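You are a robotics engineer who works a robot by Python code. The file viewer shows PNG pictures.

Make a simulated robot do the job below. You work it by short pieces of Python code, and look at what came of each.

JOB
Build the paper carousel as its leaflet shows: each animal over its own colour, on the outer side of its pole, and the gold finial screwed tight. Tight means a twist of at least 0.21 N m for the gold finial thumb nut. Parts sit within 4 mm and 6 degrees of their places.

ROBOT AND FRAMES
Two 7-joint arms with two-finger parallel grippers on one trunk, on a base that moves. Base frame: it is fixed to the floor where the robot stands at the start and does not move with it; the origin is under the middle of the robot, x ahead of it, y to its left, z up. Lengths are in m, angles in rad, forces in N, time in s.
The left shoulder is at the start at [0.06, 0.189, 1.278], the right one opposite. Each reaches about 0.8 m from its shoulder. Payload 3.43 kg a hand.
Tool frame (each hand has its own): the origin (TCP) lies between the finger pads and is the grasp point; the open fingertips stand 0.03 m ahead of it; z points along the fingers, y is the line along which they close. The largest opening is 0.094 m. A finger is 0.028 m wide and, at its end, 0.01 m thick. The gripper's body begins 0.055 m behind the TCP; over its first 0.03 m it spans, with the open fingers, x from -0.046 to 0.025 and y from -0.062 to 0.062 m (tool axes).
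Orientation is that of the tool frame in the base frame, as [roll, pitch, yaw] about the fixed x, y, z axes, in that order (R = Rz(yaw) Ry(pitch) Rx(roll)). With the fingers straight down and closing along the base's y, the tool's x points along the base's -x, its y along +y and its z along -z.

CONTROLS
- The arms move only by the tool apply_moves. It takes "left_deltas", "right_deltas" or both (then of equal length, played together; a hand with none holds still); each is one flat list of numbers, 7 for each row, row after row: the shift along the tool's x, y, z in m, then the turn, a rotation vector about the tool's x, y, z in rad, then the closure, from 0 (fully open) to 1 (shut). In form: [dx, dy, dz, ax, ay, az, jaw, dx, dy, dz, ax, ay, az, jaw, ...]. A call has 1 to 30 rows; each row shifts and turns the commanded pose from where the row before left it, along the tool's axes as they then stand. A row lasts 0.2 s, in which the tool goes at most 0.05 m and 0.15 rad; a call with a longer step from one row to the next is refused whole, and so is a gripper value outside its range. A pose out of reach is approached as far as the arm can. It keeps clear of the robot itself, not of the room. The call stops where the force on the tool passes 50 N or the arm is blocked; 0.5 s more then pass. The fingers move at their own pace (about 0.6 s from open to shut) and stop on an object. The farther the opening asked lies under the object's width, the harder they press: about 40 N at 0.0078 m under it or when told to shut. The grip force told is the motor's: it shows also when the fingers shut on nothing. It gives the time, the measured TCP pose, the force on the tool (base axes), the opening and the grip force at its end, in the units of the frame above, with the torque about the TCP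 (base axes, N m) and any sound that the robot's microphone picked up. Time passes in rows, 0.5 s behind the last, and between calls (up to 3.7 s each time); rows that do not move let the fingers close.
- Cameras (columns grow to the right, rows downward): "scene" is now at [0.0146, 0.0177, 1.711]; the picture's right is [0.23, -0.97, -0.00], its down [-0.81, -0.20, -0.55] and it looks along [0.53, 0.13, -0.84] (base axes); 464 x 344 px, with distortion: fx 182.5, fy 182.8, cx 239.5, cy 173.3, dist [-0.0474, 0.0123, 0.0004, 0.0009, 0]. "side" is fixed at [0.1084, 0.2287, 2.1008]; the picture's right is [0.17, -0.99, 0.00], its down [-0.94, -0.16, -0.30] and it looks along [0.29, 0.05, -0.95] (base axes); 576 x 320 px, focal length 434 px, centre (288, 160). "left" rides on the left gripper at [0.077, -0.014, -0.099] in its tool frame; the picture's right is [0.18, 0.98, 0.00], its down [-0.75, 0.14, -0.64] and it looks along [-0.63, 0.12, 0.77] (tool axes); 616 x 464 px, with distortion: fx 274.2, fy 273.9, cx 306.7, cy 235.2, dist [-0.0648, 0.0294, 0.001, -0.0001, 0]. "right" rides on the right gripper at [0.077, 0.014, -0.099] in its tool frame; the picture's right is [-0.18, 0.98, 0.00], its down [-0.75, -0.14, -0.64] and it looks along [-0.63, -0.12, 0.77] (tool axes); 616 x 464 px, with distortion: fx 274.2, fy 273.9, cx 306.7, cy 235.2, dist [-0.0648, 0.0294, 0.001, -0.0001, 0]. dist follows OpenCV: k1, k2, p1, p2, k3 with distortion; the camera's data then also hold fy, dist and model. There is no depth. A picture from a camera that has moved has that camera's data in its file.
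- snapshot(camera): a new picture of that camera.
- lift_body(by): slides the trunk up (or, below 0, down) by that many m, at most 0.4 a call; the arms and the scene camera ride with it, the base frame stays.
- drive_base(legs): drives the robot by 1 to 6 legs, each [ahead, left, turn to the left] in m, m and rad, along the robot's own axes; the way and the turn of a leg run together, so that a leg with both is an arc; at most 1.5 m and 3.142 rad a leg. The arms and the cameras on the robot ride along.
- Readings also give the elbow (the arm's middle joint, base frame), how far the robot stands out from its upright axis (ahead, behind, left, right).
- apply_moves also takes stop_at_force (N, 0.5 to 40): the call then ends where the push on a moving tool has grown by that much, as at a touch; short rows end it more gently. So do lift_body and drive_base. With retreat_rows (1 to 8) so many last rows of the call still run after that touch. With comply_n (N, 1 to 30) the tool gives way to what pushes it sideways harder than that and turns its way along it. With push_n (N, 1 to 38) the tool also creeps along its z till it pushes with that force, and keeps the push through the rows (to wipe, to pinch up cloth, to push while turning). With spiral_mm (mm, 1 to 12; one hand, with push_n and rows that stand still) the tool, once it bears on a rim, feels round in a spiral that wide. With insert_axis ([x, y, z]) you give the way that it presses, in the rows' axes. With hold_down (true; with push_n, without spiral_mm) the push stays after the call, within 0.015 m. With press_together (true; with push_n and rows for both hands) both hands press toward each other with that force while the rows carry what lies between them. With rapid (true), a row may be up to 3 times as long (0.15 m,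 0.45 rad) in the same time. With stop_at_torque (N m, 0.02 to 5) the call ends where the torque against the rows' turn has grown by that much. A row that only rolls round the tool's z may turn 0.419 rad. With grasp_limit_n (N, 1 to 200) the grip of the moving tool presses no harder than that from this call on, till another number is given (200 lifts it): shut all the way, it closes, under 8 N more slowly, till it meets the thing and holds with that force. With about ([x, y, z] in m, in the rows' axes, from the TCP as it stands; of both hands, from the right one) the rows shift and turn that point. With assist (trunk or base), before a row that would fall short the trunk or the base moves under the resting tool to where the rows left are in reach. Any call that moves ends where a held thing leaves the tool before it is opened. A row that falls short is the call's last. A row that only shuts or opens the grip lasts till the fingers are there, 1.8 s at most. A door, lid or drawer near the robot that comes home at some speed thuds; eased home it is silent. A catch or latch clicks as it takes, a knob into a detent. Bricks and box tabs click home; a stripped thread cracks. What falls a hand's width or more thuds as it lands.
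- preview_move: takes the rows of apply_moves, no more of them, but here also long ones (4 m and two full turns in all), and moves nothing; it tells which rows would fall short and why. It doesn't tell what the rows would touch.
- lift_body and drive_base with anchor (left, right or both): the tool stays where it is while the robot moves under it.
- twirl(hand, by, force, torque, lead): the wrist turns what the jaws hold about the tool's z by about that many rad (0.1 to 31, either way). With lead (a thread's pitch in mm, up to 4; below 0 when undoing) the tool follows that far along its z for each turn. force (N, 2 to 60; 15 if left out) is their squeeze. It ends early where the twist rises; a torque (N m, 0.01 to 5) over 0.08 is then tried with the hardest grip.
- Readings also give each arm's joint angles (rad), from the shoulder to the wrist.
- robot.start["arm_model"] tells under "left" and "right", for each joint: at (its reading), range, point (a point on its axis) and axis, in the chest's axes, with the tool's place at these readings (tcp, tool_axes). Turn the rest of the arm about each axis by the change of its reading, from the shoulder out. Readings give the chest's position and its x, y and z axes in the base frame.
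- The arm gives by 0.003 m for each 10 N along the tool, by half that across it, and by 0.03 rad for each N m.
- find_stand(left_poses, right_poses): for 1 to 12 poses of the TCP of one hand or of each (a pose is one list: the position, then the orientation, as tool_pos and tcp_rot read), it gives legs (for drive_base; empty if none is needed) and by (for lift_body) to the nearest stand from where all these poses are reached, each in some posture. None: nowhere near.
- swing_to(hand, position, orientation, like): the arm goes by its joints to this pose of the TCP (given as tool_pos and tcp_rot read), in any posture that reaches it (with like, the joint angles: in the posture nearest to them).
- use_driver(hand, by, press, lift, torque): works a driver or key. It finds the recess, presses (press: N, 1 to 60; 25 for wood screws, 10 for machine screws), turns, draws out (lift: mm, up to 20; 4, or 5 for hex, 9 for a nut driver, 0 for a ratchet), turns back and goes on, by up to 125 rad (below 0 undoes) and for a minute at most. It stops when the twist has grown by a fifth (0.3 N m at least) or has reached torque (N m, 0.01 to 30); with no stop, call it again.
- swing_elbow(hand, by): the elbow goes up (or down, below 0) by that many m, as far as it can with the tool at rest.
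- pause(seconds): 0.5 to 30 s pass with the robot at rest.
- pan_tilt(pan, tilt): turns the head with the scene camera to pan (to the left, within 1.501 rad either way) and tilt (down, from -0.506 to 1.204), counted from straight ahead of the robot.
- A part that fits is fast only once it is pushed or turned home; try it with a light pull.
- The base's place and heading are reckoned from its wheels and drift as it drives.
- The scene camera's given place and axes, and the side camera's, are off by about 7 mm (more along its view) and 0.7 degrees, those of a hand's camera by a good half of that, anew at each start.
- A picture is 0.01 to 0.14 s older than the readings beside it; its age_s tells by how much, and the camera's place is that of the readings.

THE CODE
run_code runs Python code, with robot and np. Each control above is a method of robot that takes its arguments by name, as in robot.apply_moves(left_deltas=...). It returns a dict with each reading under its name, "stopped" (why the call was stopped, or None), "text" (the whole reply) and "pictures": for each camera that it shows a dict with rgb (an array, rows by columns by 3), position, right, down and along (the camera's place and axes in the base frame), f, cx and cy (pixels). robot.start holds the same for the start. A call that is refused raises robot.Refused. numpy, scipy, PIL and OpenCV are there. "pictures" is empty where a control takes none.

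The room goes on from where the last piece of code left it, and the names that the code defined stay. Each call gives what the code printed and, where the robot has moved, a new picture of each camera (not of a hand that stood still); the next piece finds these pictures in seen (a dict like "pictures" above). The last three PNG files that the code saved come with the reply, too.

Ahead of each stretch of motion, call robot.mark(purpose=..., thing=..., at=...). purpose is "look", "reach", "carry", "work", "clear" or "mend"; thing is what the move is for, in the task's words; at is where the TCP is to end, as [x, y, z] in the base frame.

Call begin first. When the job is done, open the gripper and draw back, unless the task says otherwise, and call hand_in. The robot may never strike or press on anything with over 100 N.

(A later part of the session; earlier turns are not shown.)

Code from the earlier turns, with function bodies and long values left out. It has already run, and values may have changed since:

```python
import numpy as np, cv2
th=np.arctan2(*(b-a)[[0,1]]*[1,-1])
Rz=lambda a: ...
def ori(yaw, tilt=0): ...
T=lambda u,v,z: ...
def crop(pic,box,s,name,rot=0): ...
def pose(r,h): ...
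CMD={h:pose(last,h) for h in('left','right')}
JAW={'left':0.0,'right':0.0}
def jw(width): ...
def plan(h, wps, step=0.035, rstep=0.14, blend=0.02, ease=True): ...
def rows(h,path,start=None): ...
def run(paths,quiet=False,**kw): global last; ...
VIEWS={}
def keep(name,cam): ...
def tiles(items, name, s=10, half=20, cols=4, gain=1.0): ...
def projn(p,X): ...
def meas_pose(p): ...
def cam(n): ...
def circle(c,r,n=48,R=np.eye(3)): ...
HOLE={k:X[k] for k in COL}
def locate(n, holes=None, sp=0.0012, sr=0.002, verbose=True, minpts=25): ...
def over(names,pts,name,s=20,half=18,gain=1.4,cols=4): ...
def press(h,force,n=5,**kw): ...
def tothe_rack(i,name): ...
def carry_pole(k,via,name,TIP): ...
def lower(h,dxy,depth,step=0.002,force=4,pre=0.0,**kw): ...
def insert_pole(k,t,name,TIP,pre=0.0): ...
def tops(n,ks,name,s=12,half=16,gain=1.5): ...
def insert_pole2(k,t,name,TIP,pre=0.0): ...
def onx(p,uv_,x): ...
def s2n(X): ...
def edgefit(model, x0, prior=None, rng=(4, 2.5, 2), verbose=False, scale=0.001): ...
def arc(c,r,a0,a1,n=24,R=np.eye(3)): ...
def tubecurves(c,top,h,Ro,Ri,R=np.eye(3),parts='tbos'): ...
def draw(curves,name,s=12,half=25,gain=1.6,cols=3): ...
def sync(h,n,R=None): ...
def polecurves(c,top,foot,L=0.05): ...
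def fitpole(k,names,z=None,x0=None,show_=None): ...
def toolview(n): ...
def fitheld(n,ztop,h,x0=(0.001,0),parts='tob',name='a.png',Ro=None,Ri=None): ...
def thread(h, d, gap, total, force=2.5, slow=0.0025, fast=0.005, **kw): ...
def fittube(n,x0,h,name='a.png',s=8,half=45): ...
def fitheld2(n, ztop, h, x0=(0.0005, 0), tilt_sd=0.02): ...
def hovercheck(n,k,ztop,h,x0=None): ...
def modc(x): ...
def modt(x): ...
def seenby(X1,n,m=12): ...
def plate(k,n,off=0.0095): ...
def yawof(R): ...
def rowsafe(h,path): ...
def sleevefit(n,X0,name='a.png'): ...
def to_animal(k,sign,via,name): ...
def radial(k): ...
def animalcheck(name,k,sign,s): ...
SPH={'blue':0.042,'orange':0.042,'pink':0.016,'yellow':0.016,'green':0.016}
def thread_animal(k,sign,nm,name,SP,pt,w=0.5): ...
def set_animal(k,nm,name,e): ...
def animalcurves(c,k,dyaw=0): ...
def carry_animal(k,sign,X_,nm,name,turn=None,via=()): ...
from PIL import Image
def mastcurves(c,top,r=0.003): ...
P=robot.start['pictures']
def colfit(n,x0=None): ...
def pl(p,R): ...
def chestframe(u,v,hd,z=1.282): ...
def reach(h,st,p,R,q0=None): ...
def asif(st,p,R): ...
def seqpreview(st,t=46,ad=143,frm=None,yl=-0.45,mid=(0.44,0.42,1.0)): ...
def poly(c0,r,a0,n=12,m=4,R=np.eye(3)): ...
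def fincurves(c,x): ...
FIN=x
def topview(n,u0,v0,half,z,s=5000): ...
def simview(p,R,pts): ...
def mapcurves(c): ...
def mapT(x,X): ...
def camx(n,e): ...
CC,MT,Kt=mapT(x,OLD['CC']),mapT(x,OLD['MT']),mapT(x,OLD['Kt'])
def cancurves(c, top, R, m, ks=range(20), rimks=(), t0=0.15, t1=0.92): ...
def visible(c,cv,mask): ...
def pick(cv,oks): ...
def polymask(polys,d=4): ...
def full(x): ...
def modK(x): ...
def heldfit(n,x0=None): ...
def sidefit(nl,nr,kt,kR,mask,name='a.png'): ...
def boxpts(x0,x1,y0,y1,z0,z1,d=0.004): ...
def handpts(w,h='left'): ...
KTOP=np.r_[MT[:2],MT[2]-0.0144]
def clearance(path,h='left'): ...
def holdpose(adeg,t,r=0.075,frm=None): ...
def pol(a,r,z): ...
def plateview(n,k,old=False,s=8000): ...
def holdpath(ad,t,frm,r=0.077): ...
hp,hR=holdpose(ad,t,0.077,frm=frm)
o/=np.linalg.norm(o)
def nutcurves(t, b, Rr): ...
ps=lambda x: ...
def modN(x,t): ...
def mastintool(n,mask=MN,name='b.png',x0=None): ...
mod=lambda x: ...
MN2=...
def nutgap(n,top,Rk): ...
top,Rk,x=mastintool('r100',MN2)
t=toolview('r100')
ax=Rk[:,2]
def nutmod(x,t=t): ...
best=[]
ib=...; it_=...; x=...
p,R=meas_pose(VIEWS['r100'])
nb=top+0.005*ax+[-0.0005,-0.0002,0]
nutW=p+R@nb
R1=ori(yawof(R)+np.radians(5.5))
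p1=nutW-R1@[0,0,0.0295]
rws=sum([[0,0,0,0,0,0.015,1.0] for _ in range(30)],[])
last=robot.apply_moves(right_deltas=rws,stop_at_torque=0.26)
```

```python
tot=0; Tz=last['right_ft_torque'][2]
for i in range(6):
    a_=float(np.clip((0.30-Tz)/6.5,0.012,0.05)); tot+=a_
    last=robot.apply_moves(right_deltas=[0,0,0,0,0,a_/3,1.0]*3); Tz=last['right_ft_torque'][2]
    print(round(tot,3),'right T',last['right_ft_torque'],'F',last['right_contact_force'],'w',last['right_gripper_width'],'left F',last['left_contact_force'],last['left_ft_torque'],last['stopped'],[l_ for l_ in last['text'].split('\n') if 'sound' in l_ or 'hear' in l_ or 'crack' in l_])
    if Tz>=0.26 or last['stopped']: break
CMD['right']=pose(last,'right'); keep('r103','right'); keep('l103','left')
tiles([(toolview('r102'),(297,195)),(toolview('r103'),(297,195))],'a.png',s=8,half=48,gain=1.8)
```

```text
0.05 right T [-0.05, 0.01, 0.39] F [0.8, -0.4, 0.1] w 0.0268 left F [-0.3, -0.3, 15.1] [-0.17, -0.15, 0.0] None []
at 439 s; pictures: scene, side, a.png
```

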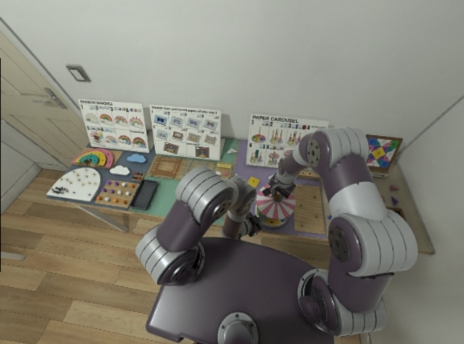

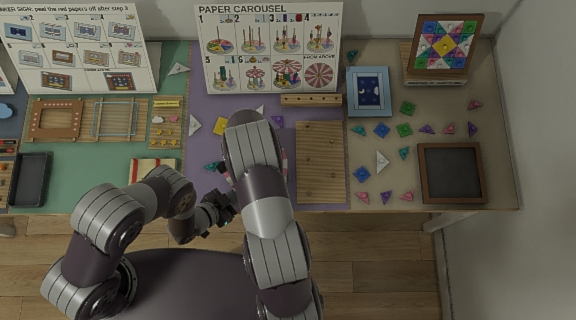

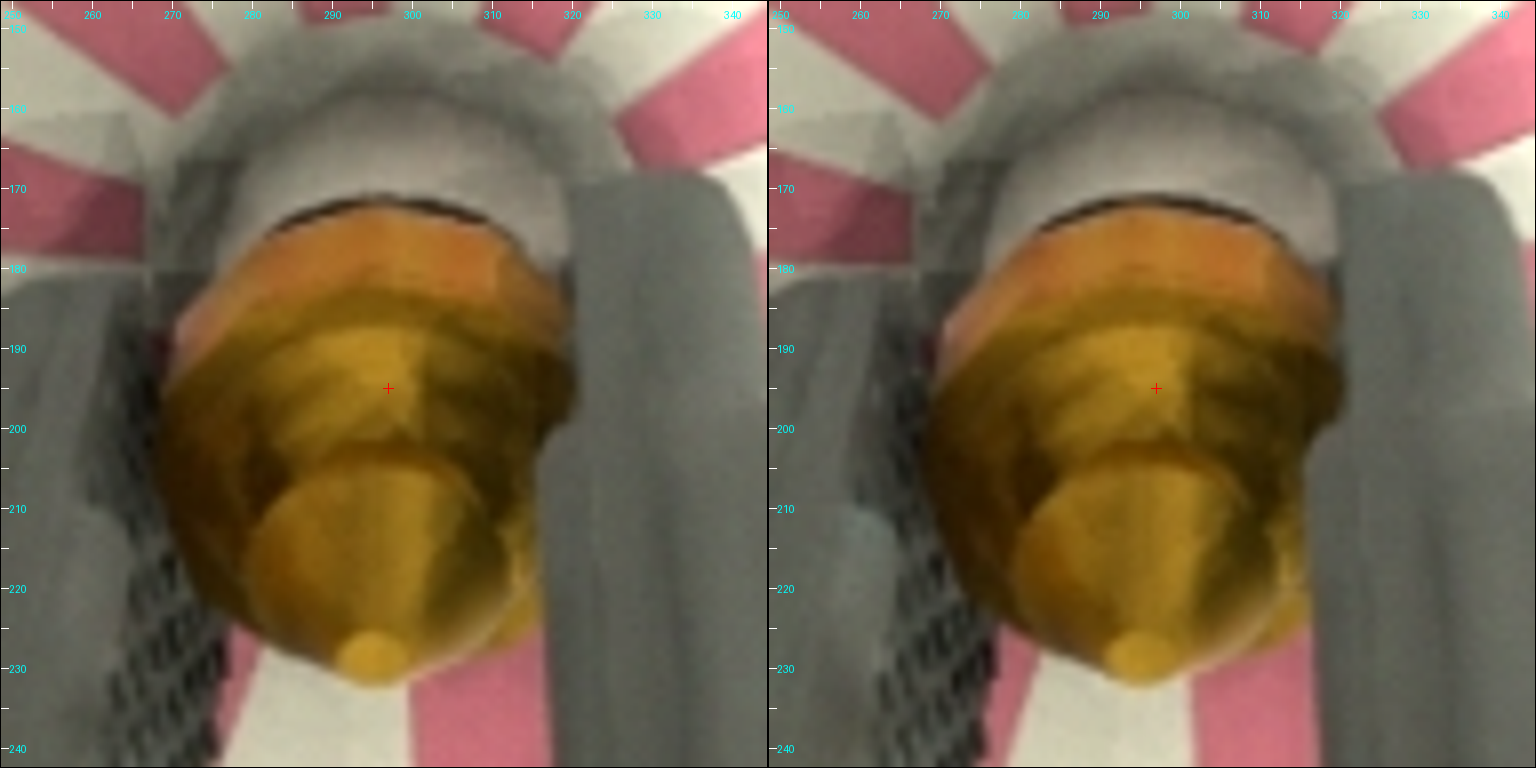

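```python
pr,Rr=meas_pose(VIEWS['r103']); CMD['right']=(pr,Rr); JAW['right']=1.0
pl0,Rl0=meas_pose(VIEWS['l103']); CMD['left']=(pl0,Rl0); JAW['left']=1.0
endR=T(0.47,0.09,1.09); endL=pol(118,0.21,0.965)
JAW['right']=jw(0.045)
pR=plan('right',[(pr+[0,0,0.045],Rr),(T(0.495,0.23,1.08),Rr,jw(0.07)),(endR,ori(th-0.3),0.0)],0.03)
pL=[(pl0+[0,0,0.004],hR,1.0),(pl0+[0,0,0.009]+0.003*o,hR,1.0)]
sv=CMD['left']; CMD['left']=(pL[-1][0],hR)
pL+=plan('left',[(hp+0.03*o+[0,0,0.025],hR,1.0),(pol(127,0.165,0.915),ori(th+np.radians(-54),0.87),jw(0.03)),(endL,ori(th+np.radians(-58),0.7),0.0)],0.02); CMD['left']=sv
n=max(len(pL),len(pR)); pL2=pL+[pL[-1]]*(n-len(pL)); pR2=pR+[pR[-1]]*(n-len(pR))
tx=robot.preview_move(left_deltas=rows('left',pL2),right_deltas=rows('right',pR2))['text']; print(n,tx)
cl_=clearance(pL); print({k:(float(v[0]),v[1]) for k,v in cl_.items() if v[0]<0.05})
robot.mark(purpose='clear',thing='gold finial',at=endR.tolist())
JAW['right']=1.0; run({'right':[(pr,Rr,jw(0.045))]})
if tx.startswith('every') and min(v[0] for v in cl_.values())>0.004:
    run({'left':pL2,'right':pR2}); keep('l104','left'); keep('r104','right')
    crop(VIEWS['l104'],(130,0,490,300),4,'a.png',180)
```

```text
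12 every row is in reach
{('fingers', 'canopy'): (0.0391, 1), ('fingers', 'animals'): (0.0063, 0), ('fingers', 'table'): (0.0306, 0), ('body', 'canopy'): (0.0176, 0), ('body', 'animals'): (0.0453, 0)}
right uvz [0.5048 0.2921 0.9979] err [-0.8  0.2 -1.6] fkerr [-1.6 -0.4  0.3] rerr [-0.001 -0.001 -0.011] F [0.3, -0.9, 0.1] T [0.05, -0.02, 0.0] w 0.045 g 0.1 chest [0.0295, 0.4104, 1.2787]
["right joints allow a turn about the tool's z of: [2.094, -3.84]"]
left uvz [0.4077 0.4756 0.9645] err [ 2.  -0.8 -0.5] fkerr [ 0.4 -2.3 -0.8] rerr [0.009 0.013 0.003] F [0.7, 0.0, 0.1] T [0.01, -0.01, -0.01] w 0.094 g 0.0 chest [0.0306, 0.4095, 1.2788]
right uvz [0.4682 0.0896 1.0905] err [-1.7 -0.8  0.5] fkerr [-3.5 -2.2  1.3] rerr [-0.001 -0.004 -0.019] F [-0.5, -0.8, 0.6] T [-0.01, 0.0, 0.01] w 0.0919 g 0.1 chest [0.0306, 0.4095, 1.2788]
["left joints allow a turn about the tool's z of: [2.793, -3.491]", "right joints allow a turn about the tool's z of: [2.967, -2.967]"]
at 442 s; pictures: scene, right, left, side, a.png
```

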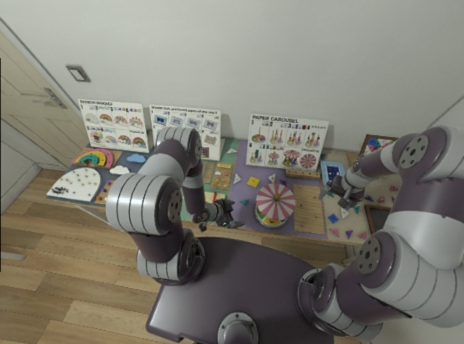

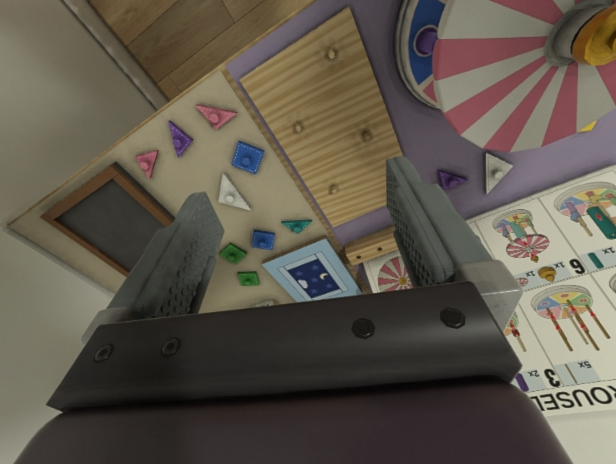

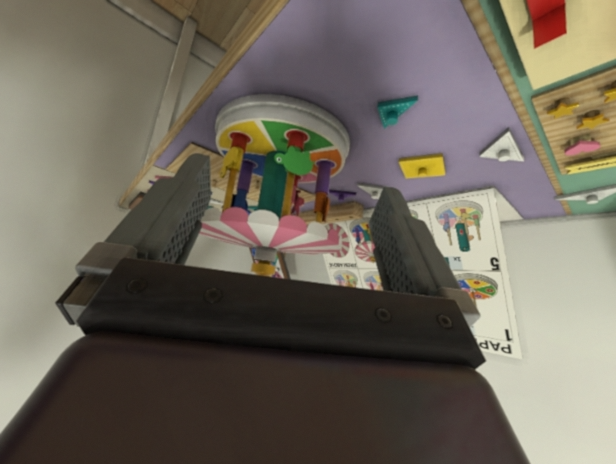

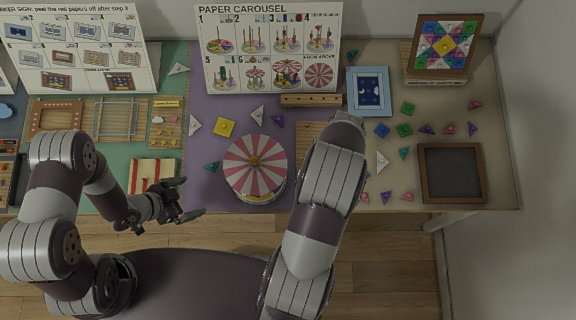

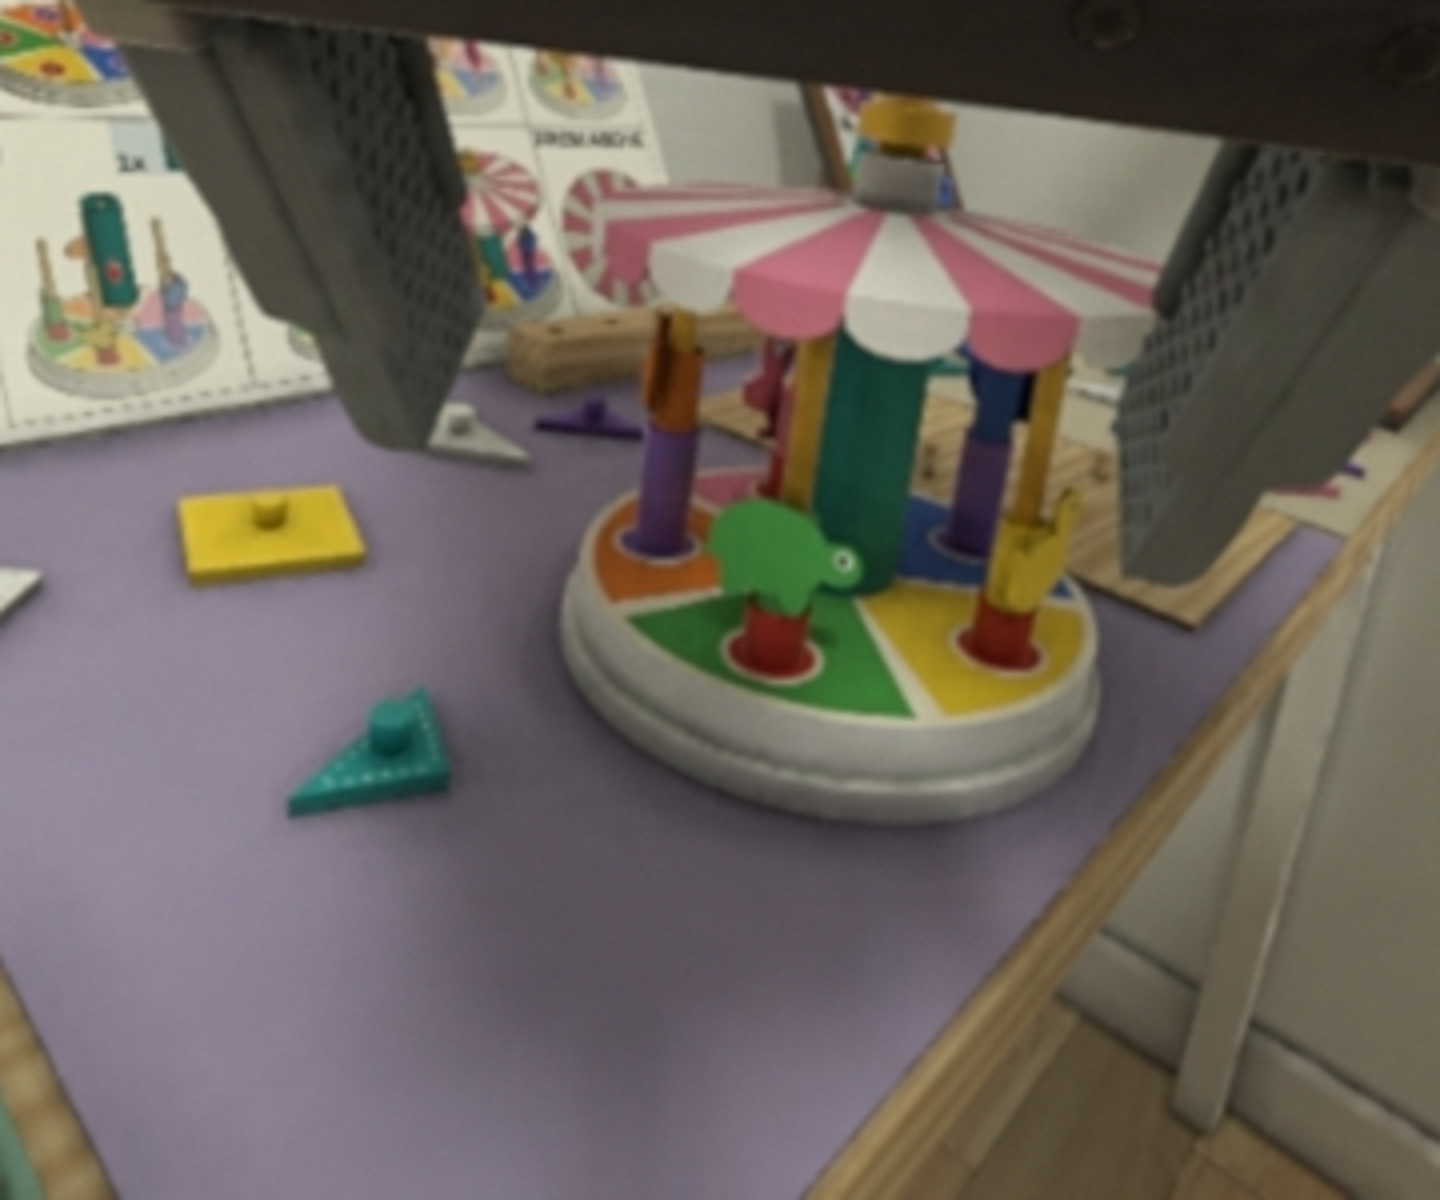

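```python
locate('l104',sp=0.002,sr=0.004); c=cam('l104'); cv=[]
for k in HOLE:
    er=(HOLE[k]-CC)/np.linalg.norm(HOLE[k]-CC); et=np.cross([0,0,1],er); b=HOLE[k]+0.008*er+[0,0,SPH[k]]
    cv+=[projn(c,np.array([HOLE[k],HOLE[k]+[0,0,0.108]])),projn(c,np.array([b-0.023*et,b+0.023*et,b+0.023*et+[0,0,0.036],b-0.023*et+[0,0,0.036],b-0.023*et]))]
cv+=[projn(c,circle(KTOP,0.0128)),projn(c,circle(KTOP+[0,0,0.005],0.0148))]
tiles([(c,(280,185),cv)],'a.png',s=7,half=95,gain=1.7)
sd=robot.snapshot(camera='side')['pictures']['side']['rgb']
Image.fromarray(np.vstack([P['side']['rgb'][:230],sd[:230]])).resize((1728,1380),Image.BICUBIC).save('b.png')
tiles([(c,(263,262)),(cam('r104'),(580,40))],'c.png',s=10,half=36,gain=1.7)
```

```text
l104 no rings
at 442 s; pictures: a.png, b.png, c.png
```

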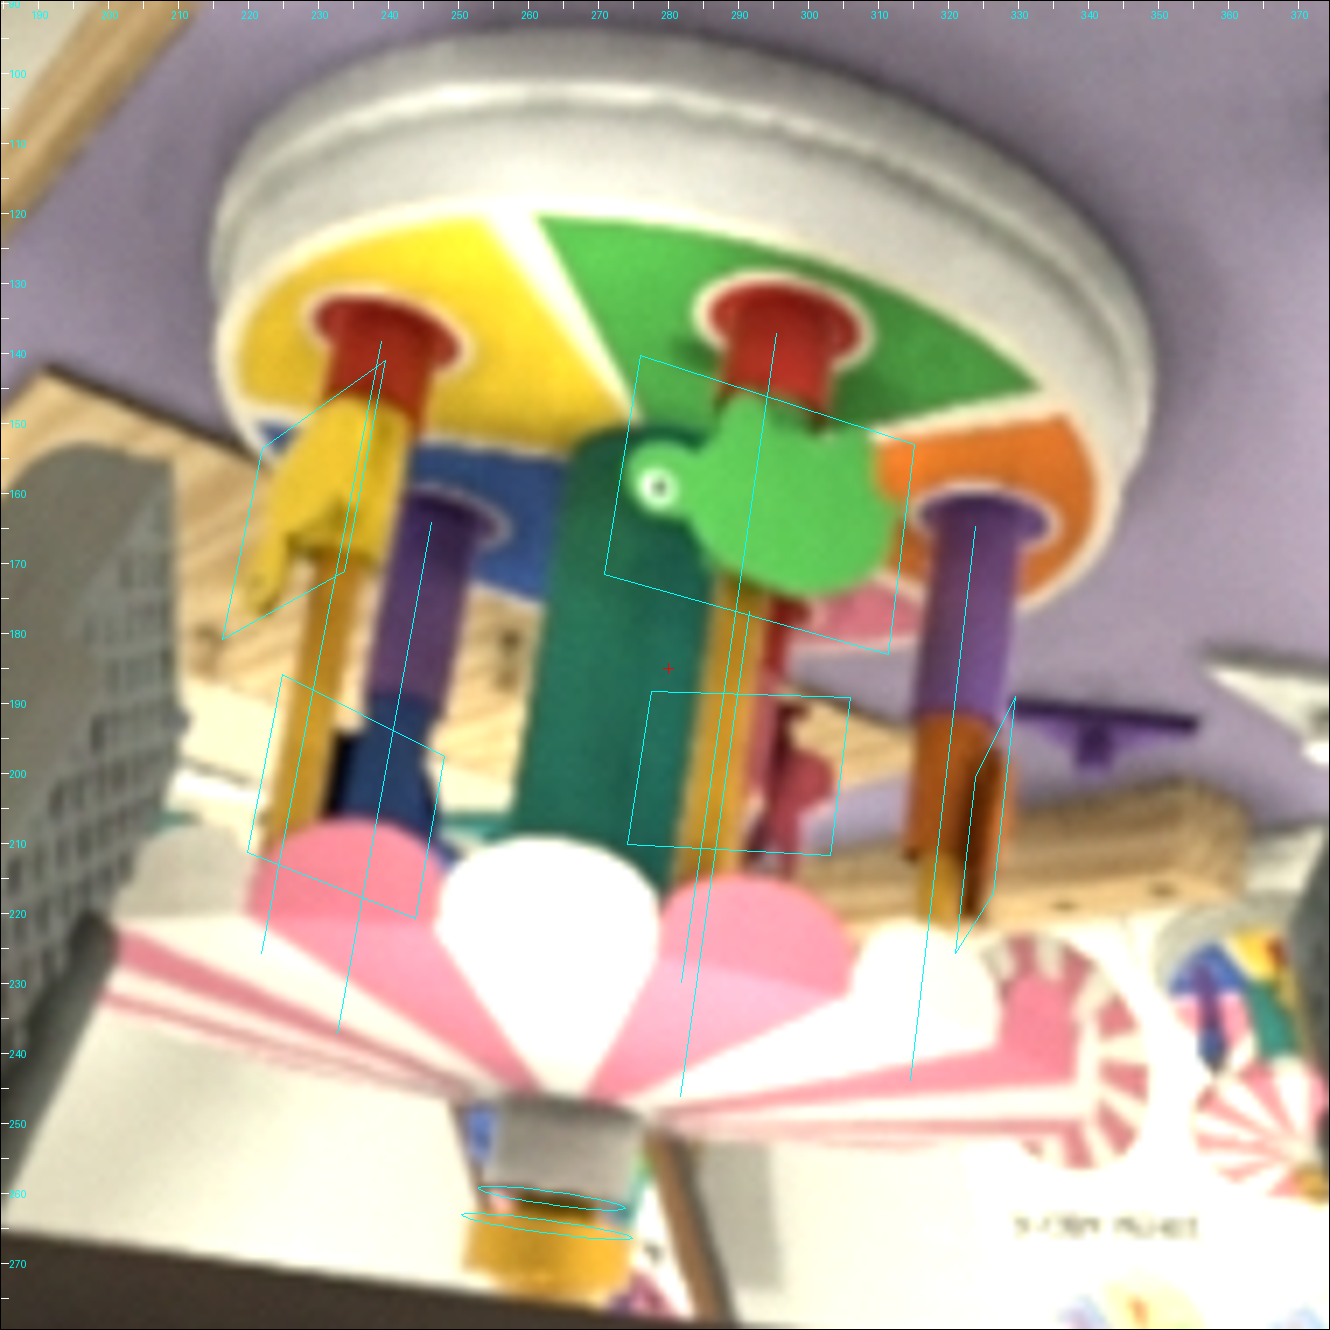

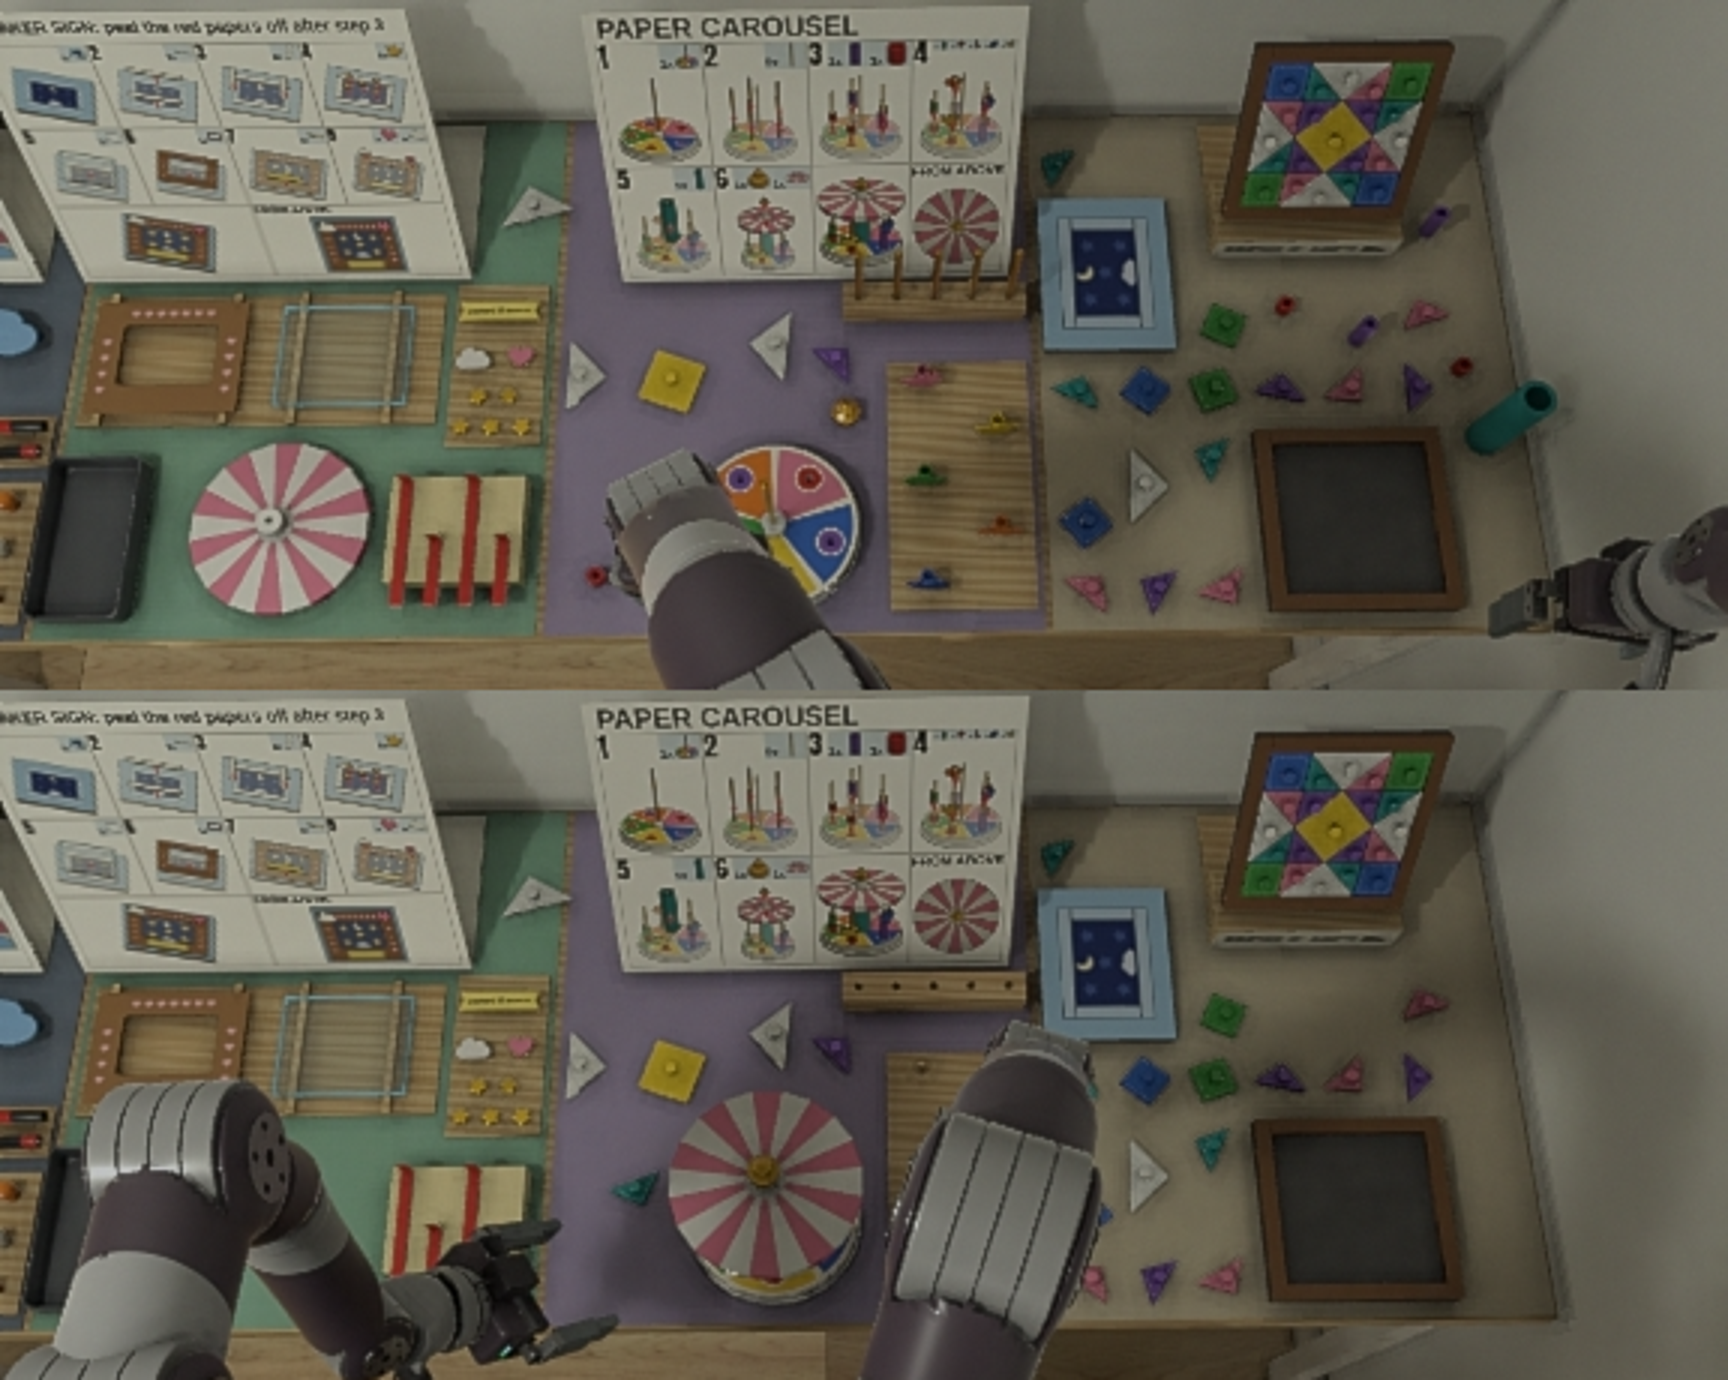

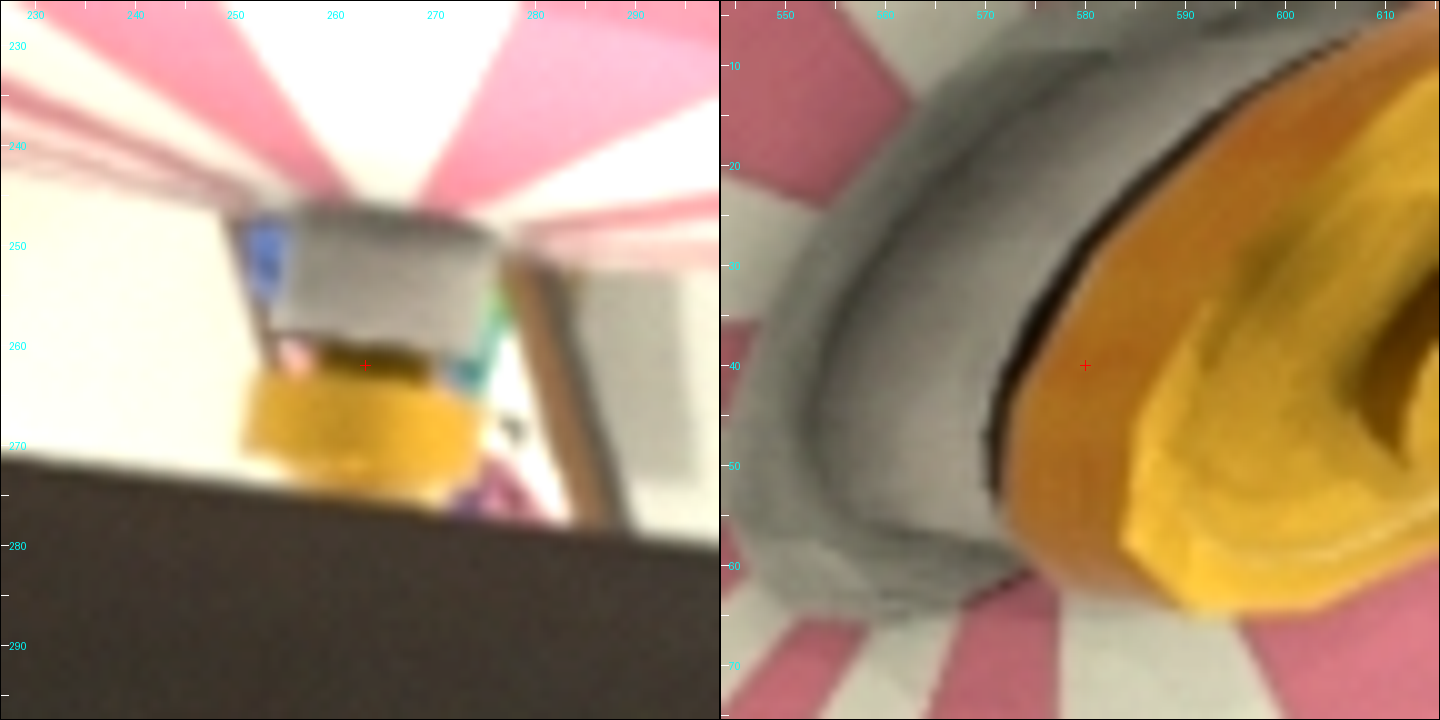

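Request:
hand_in()

```text
Handed in.
```

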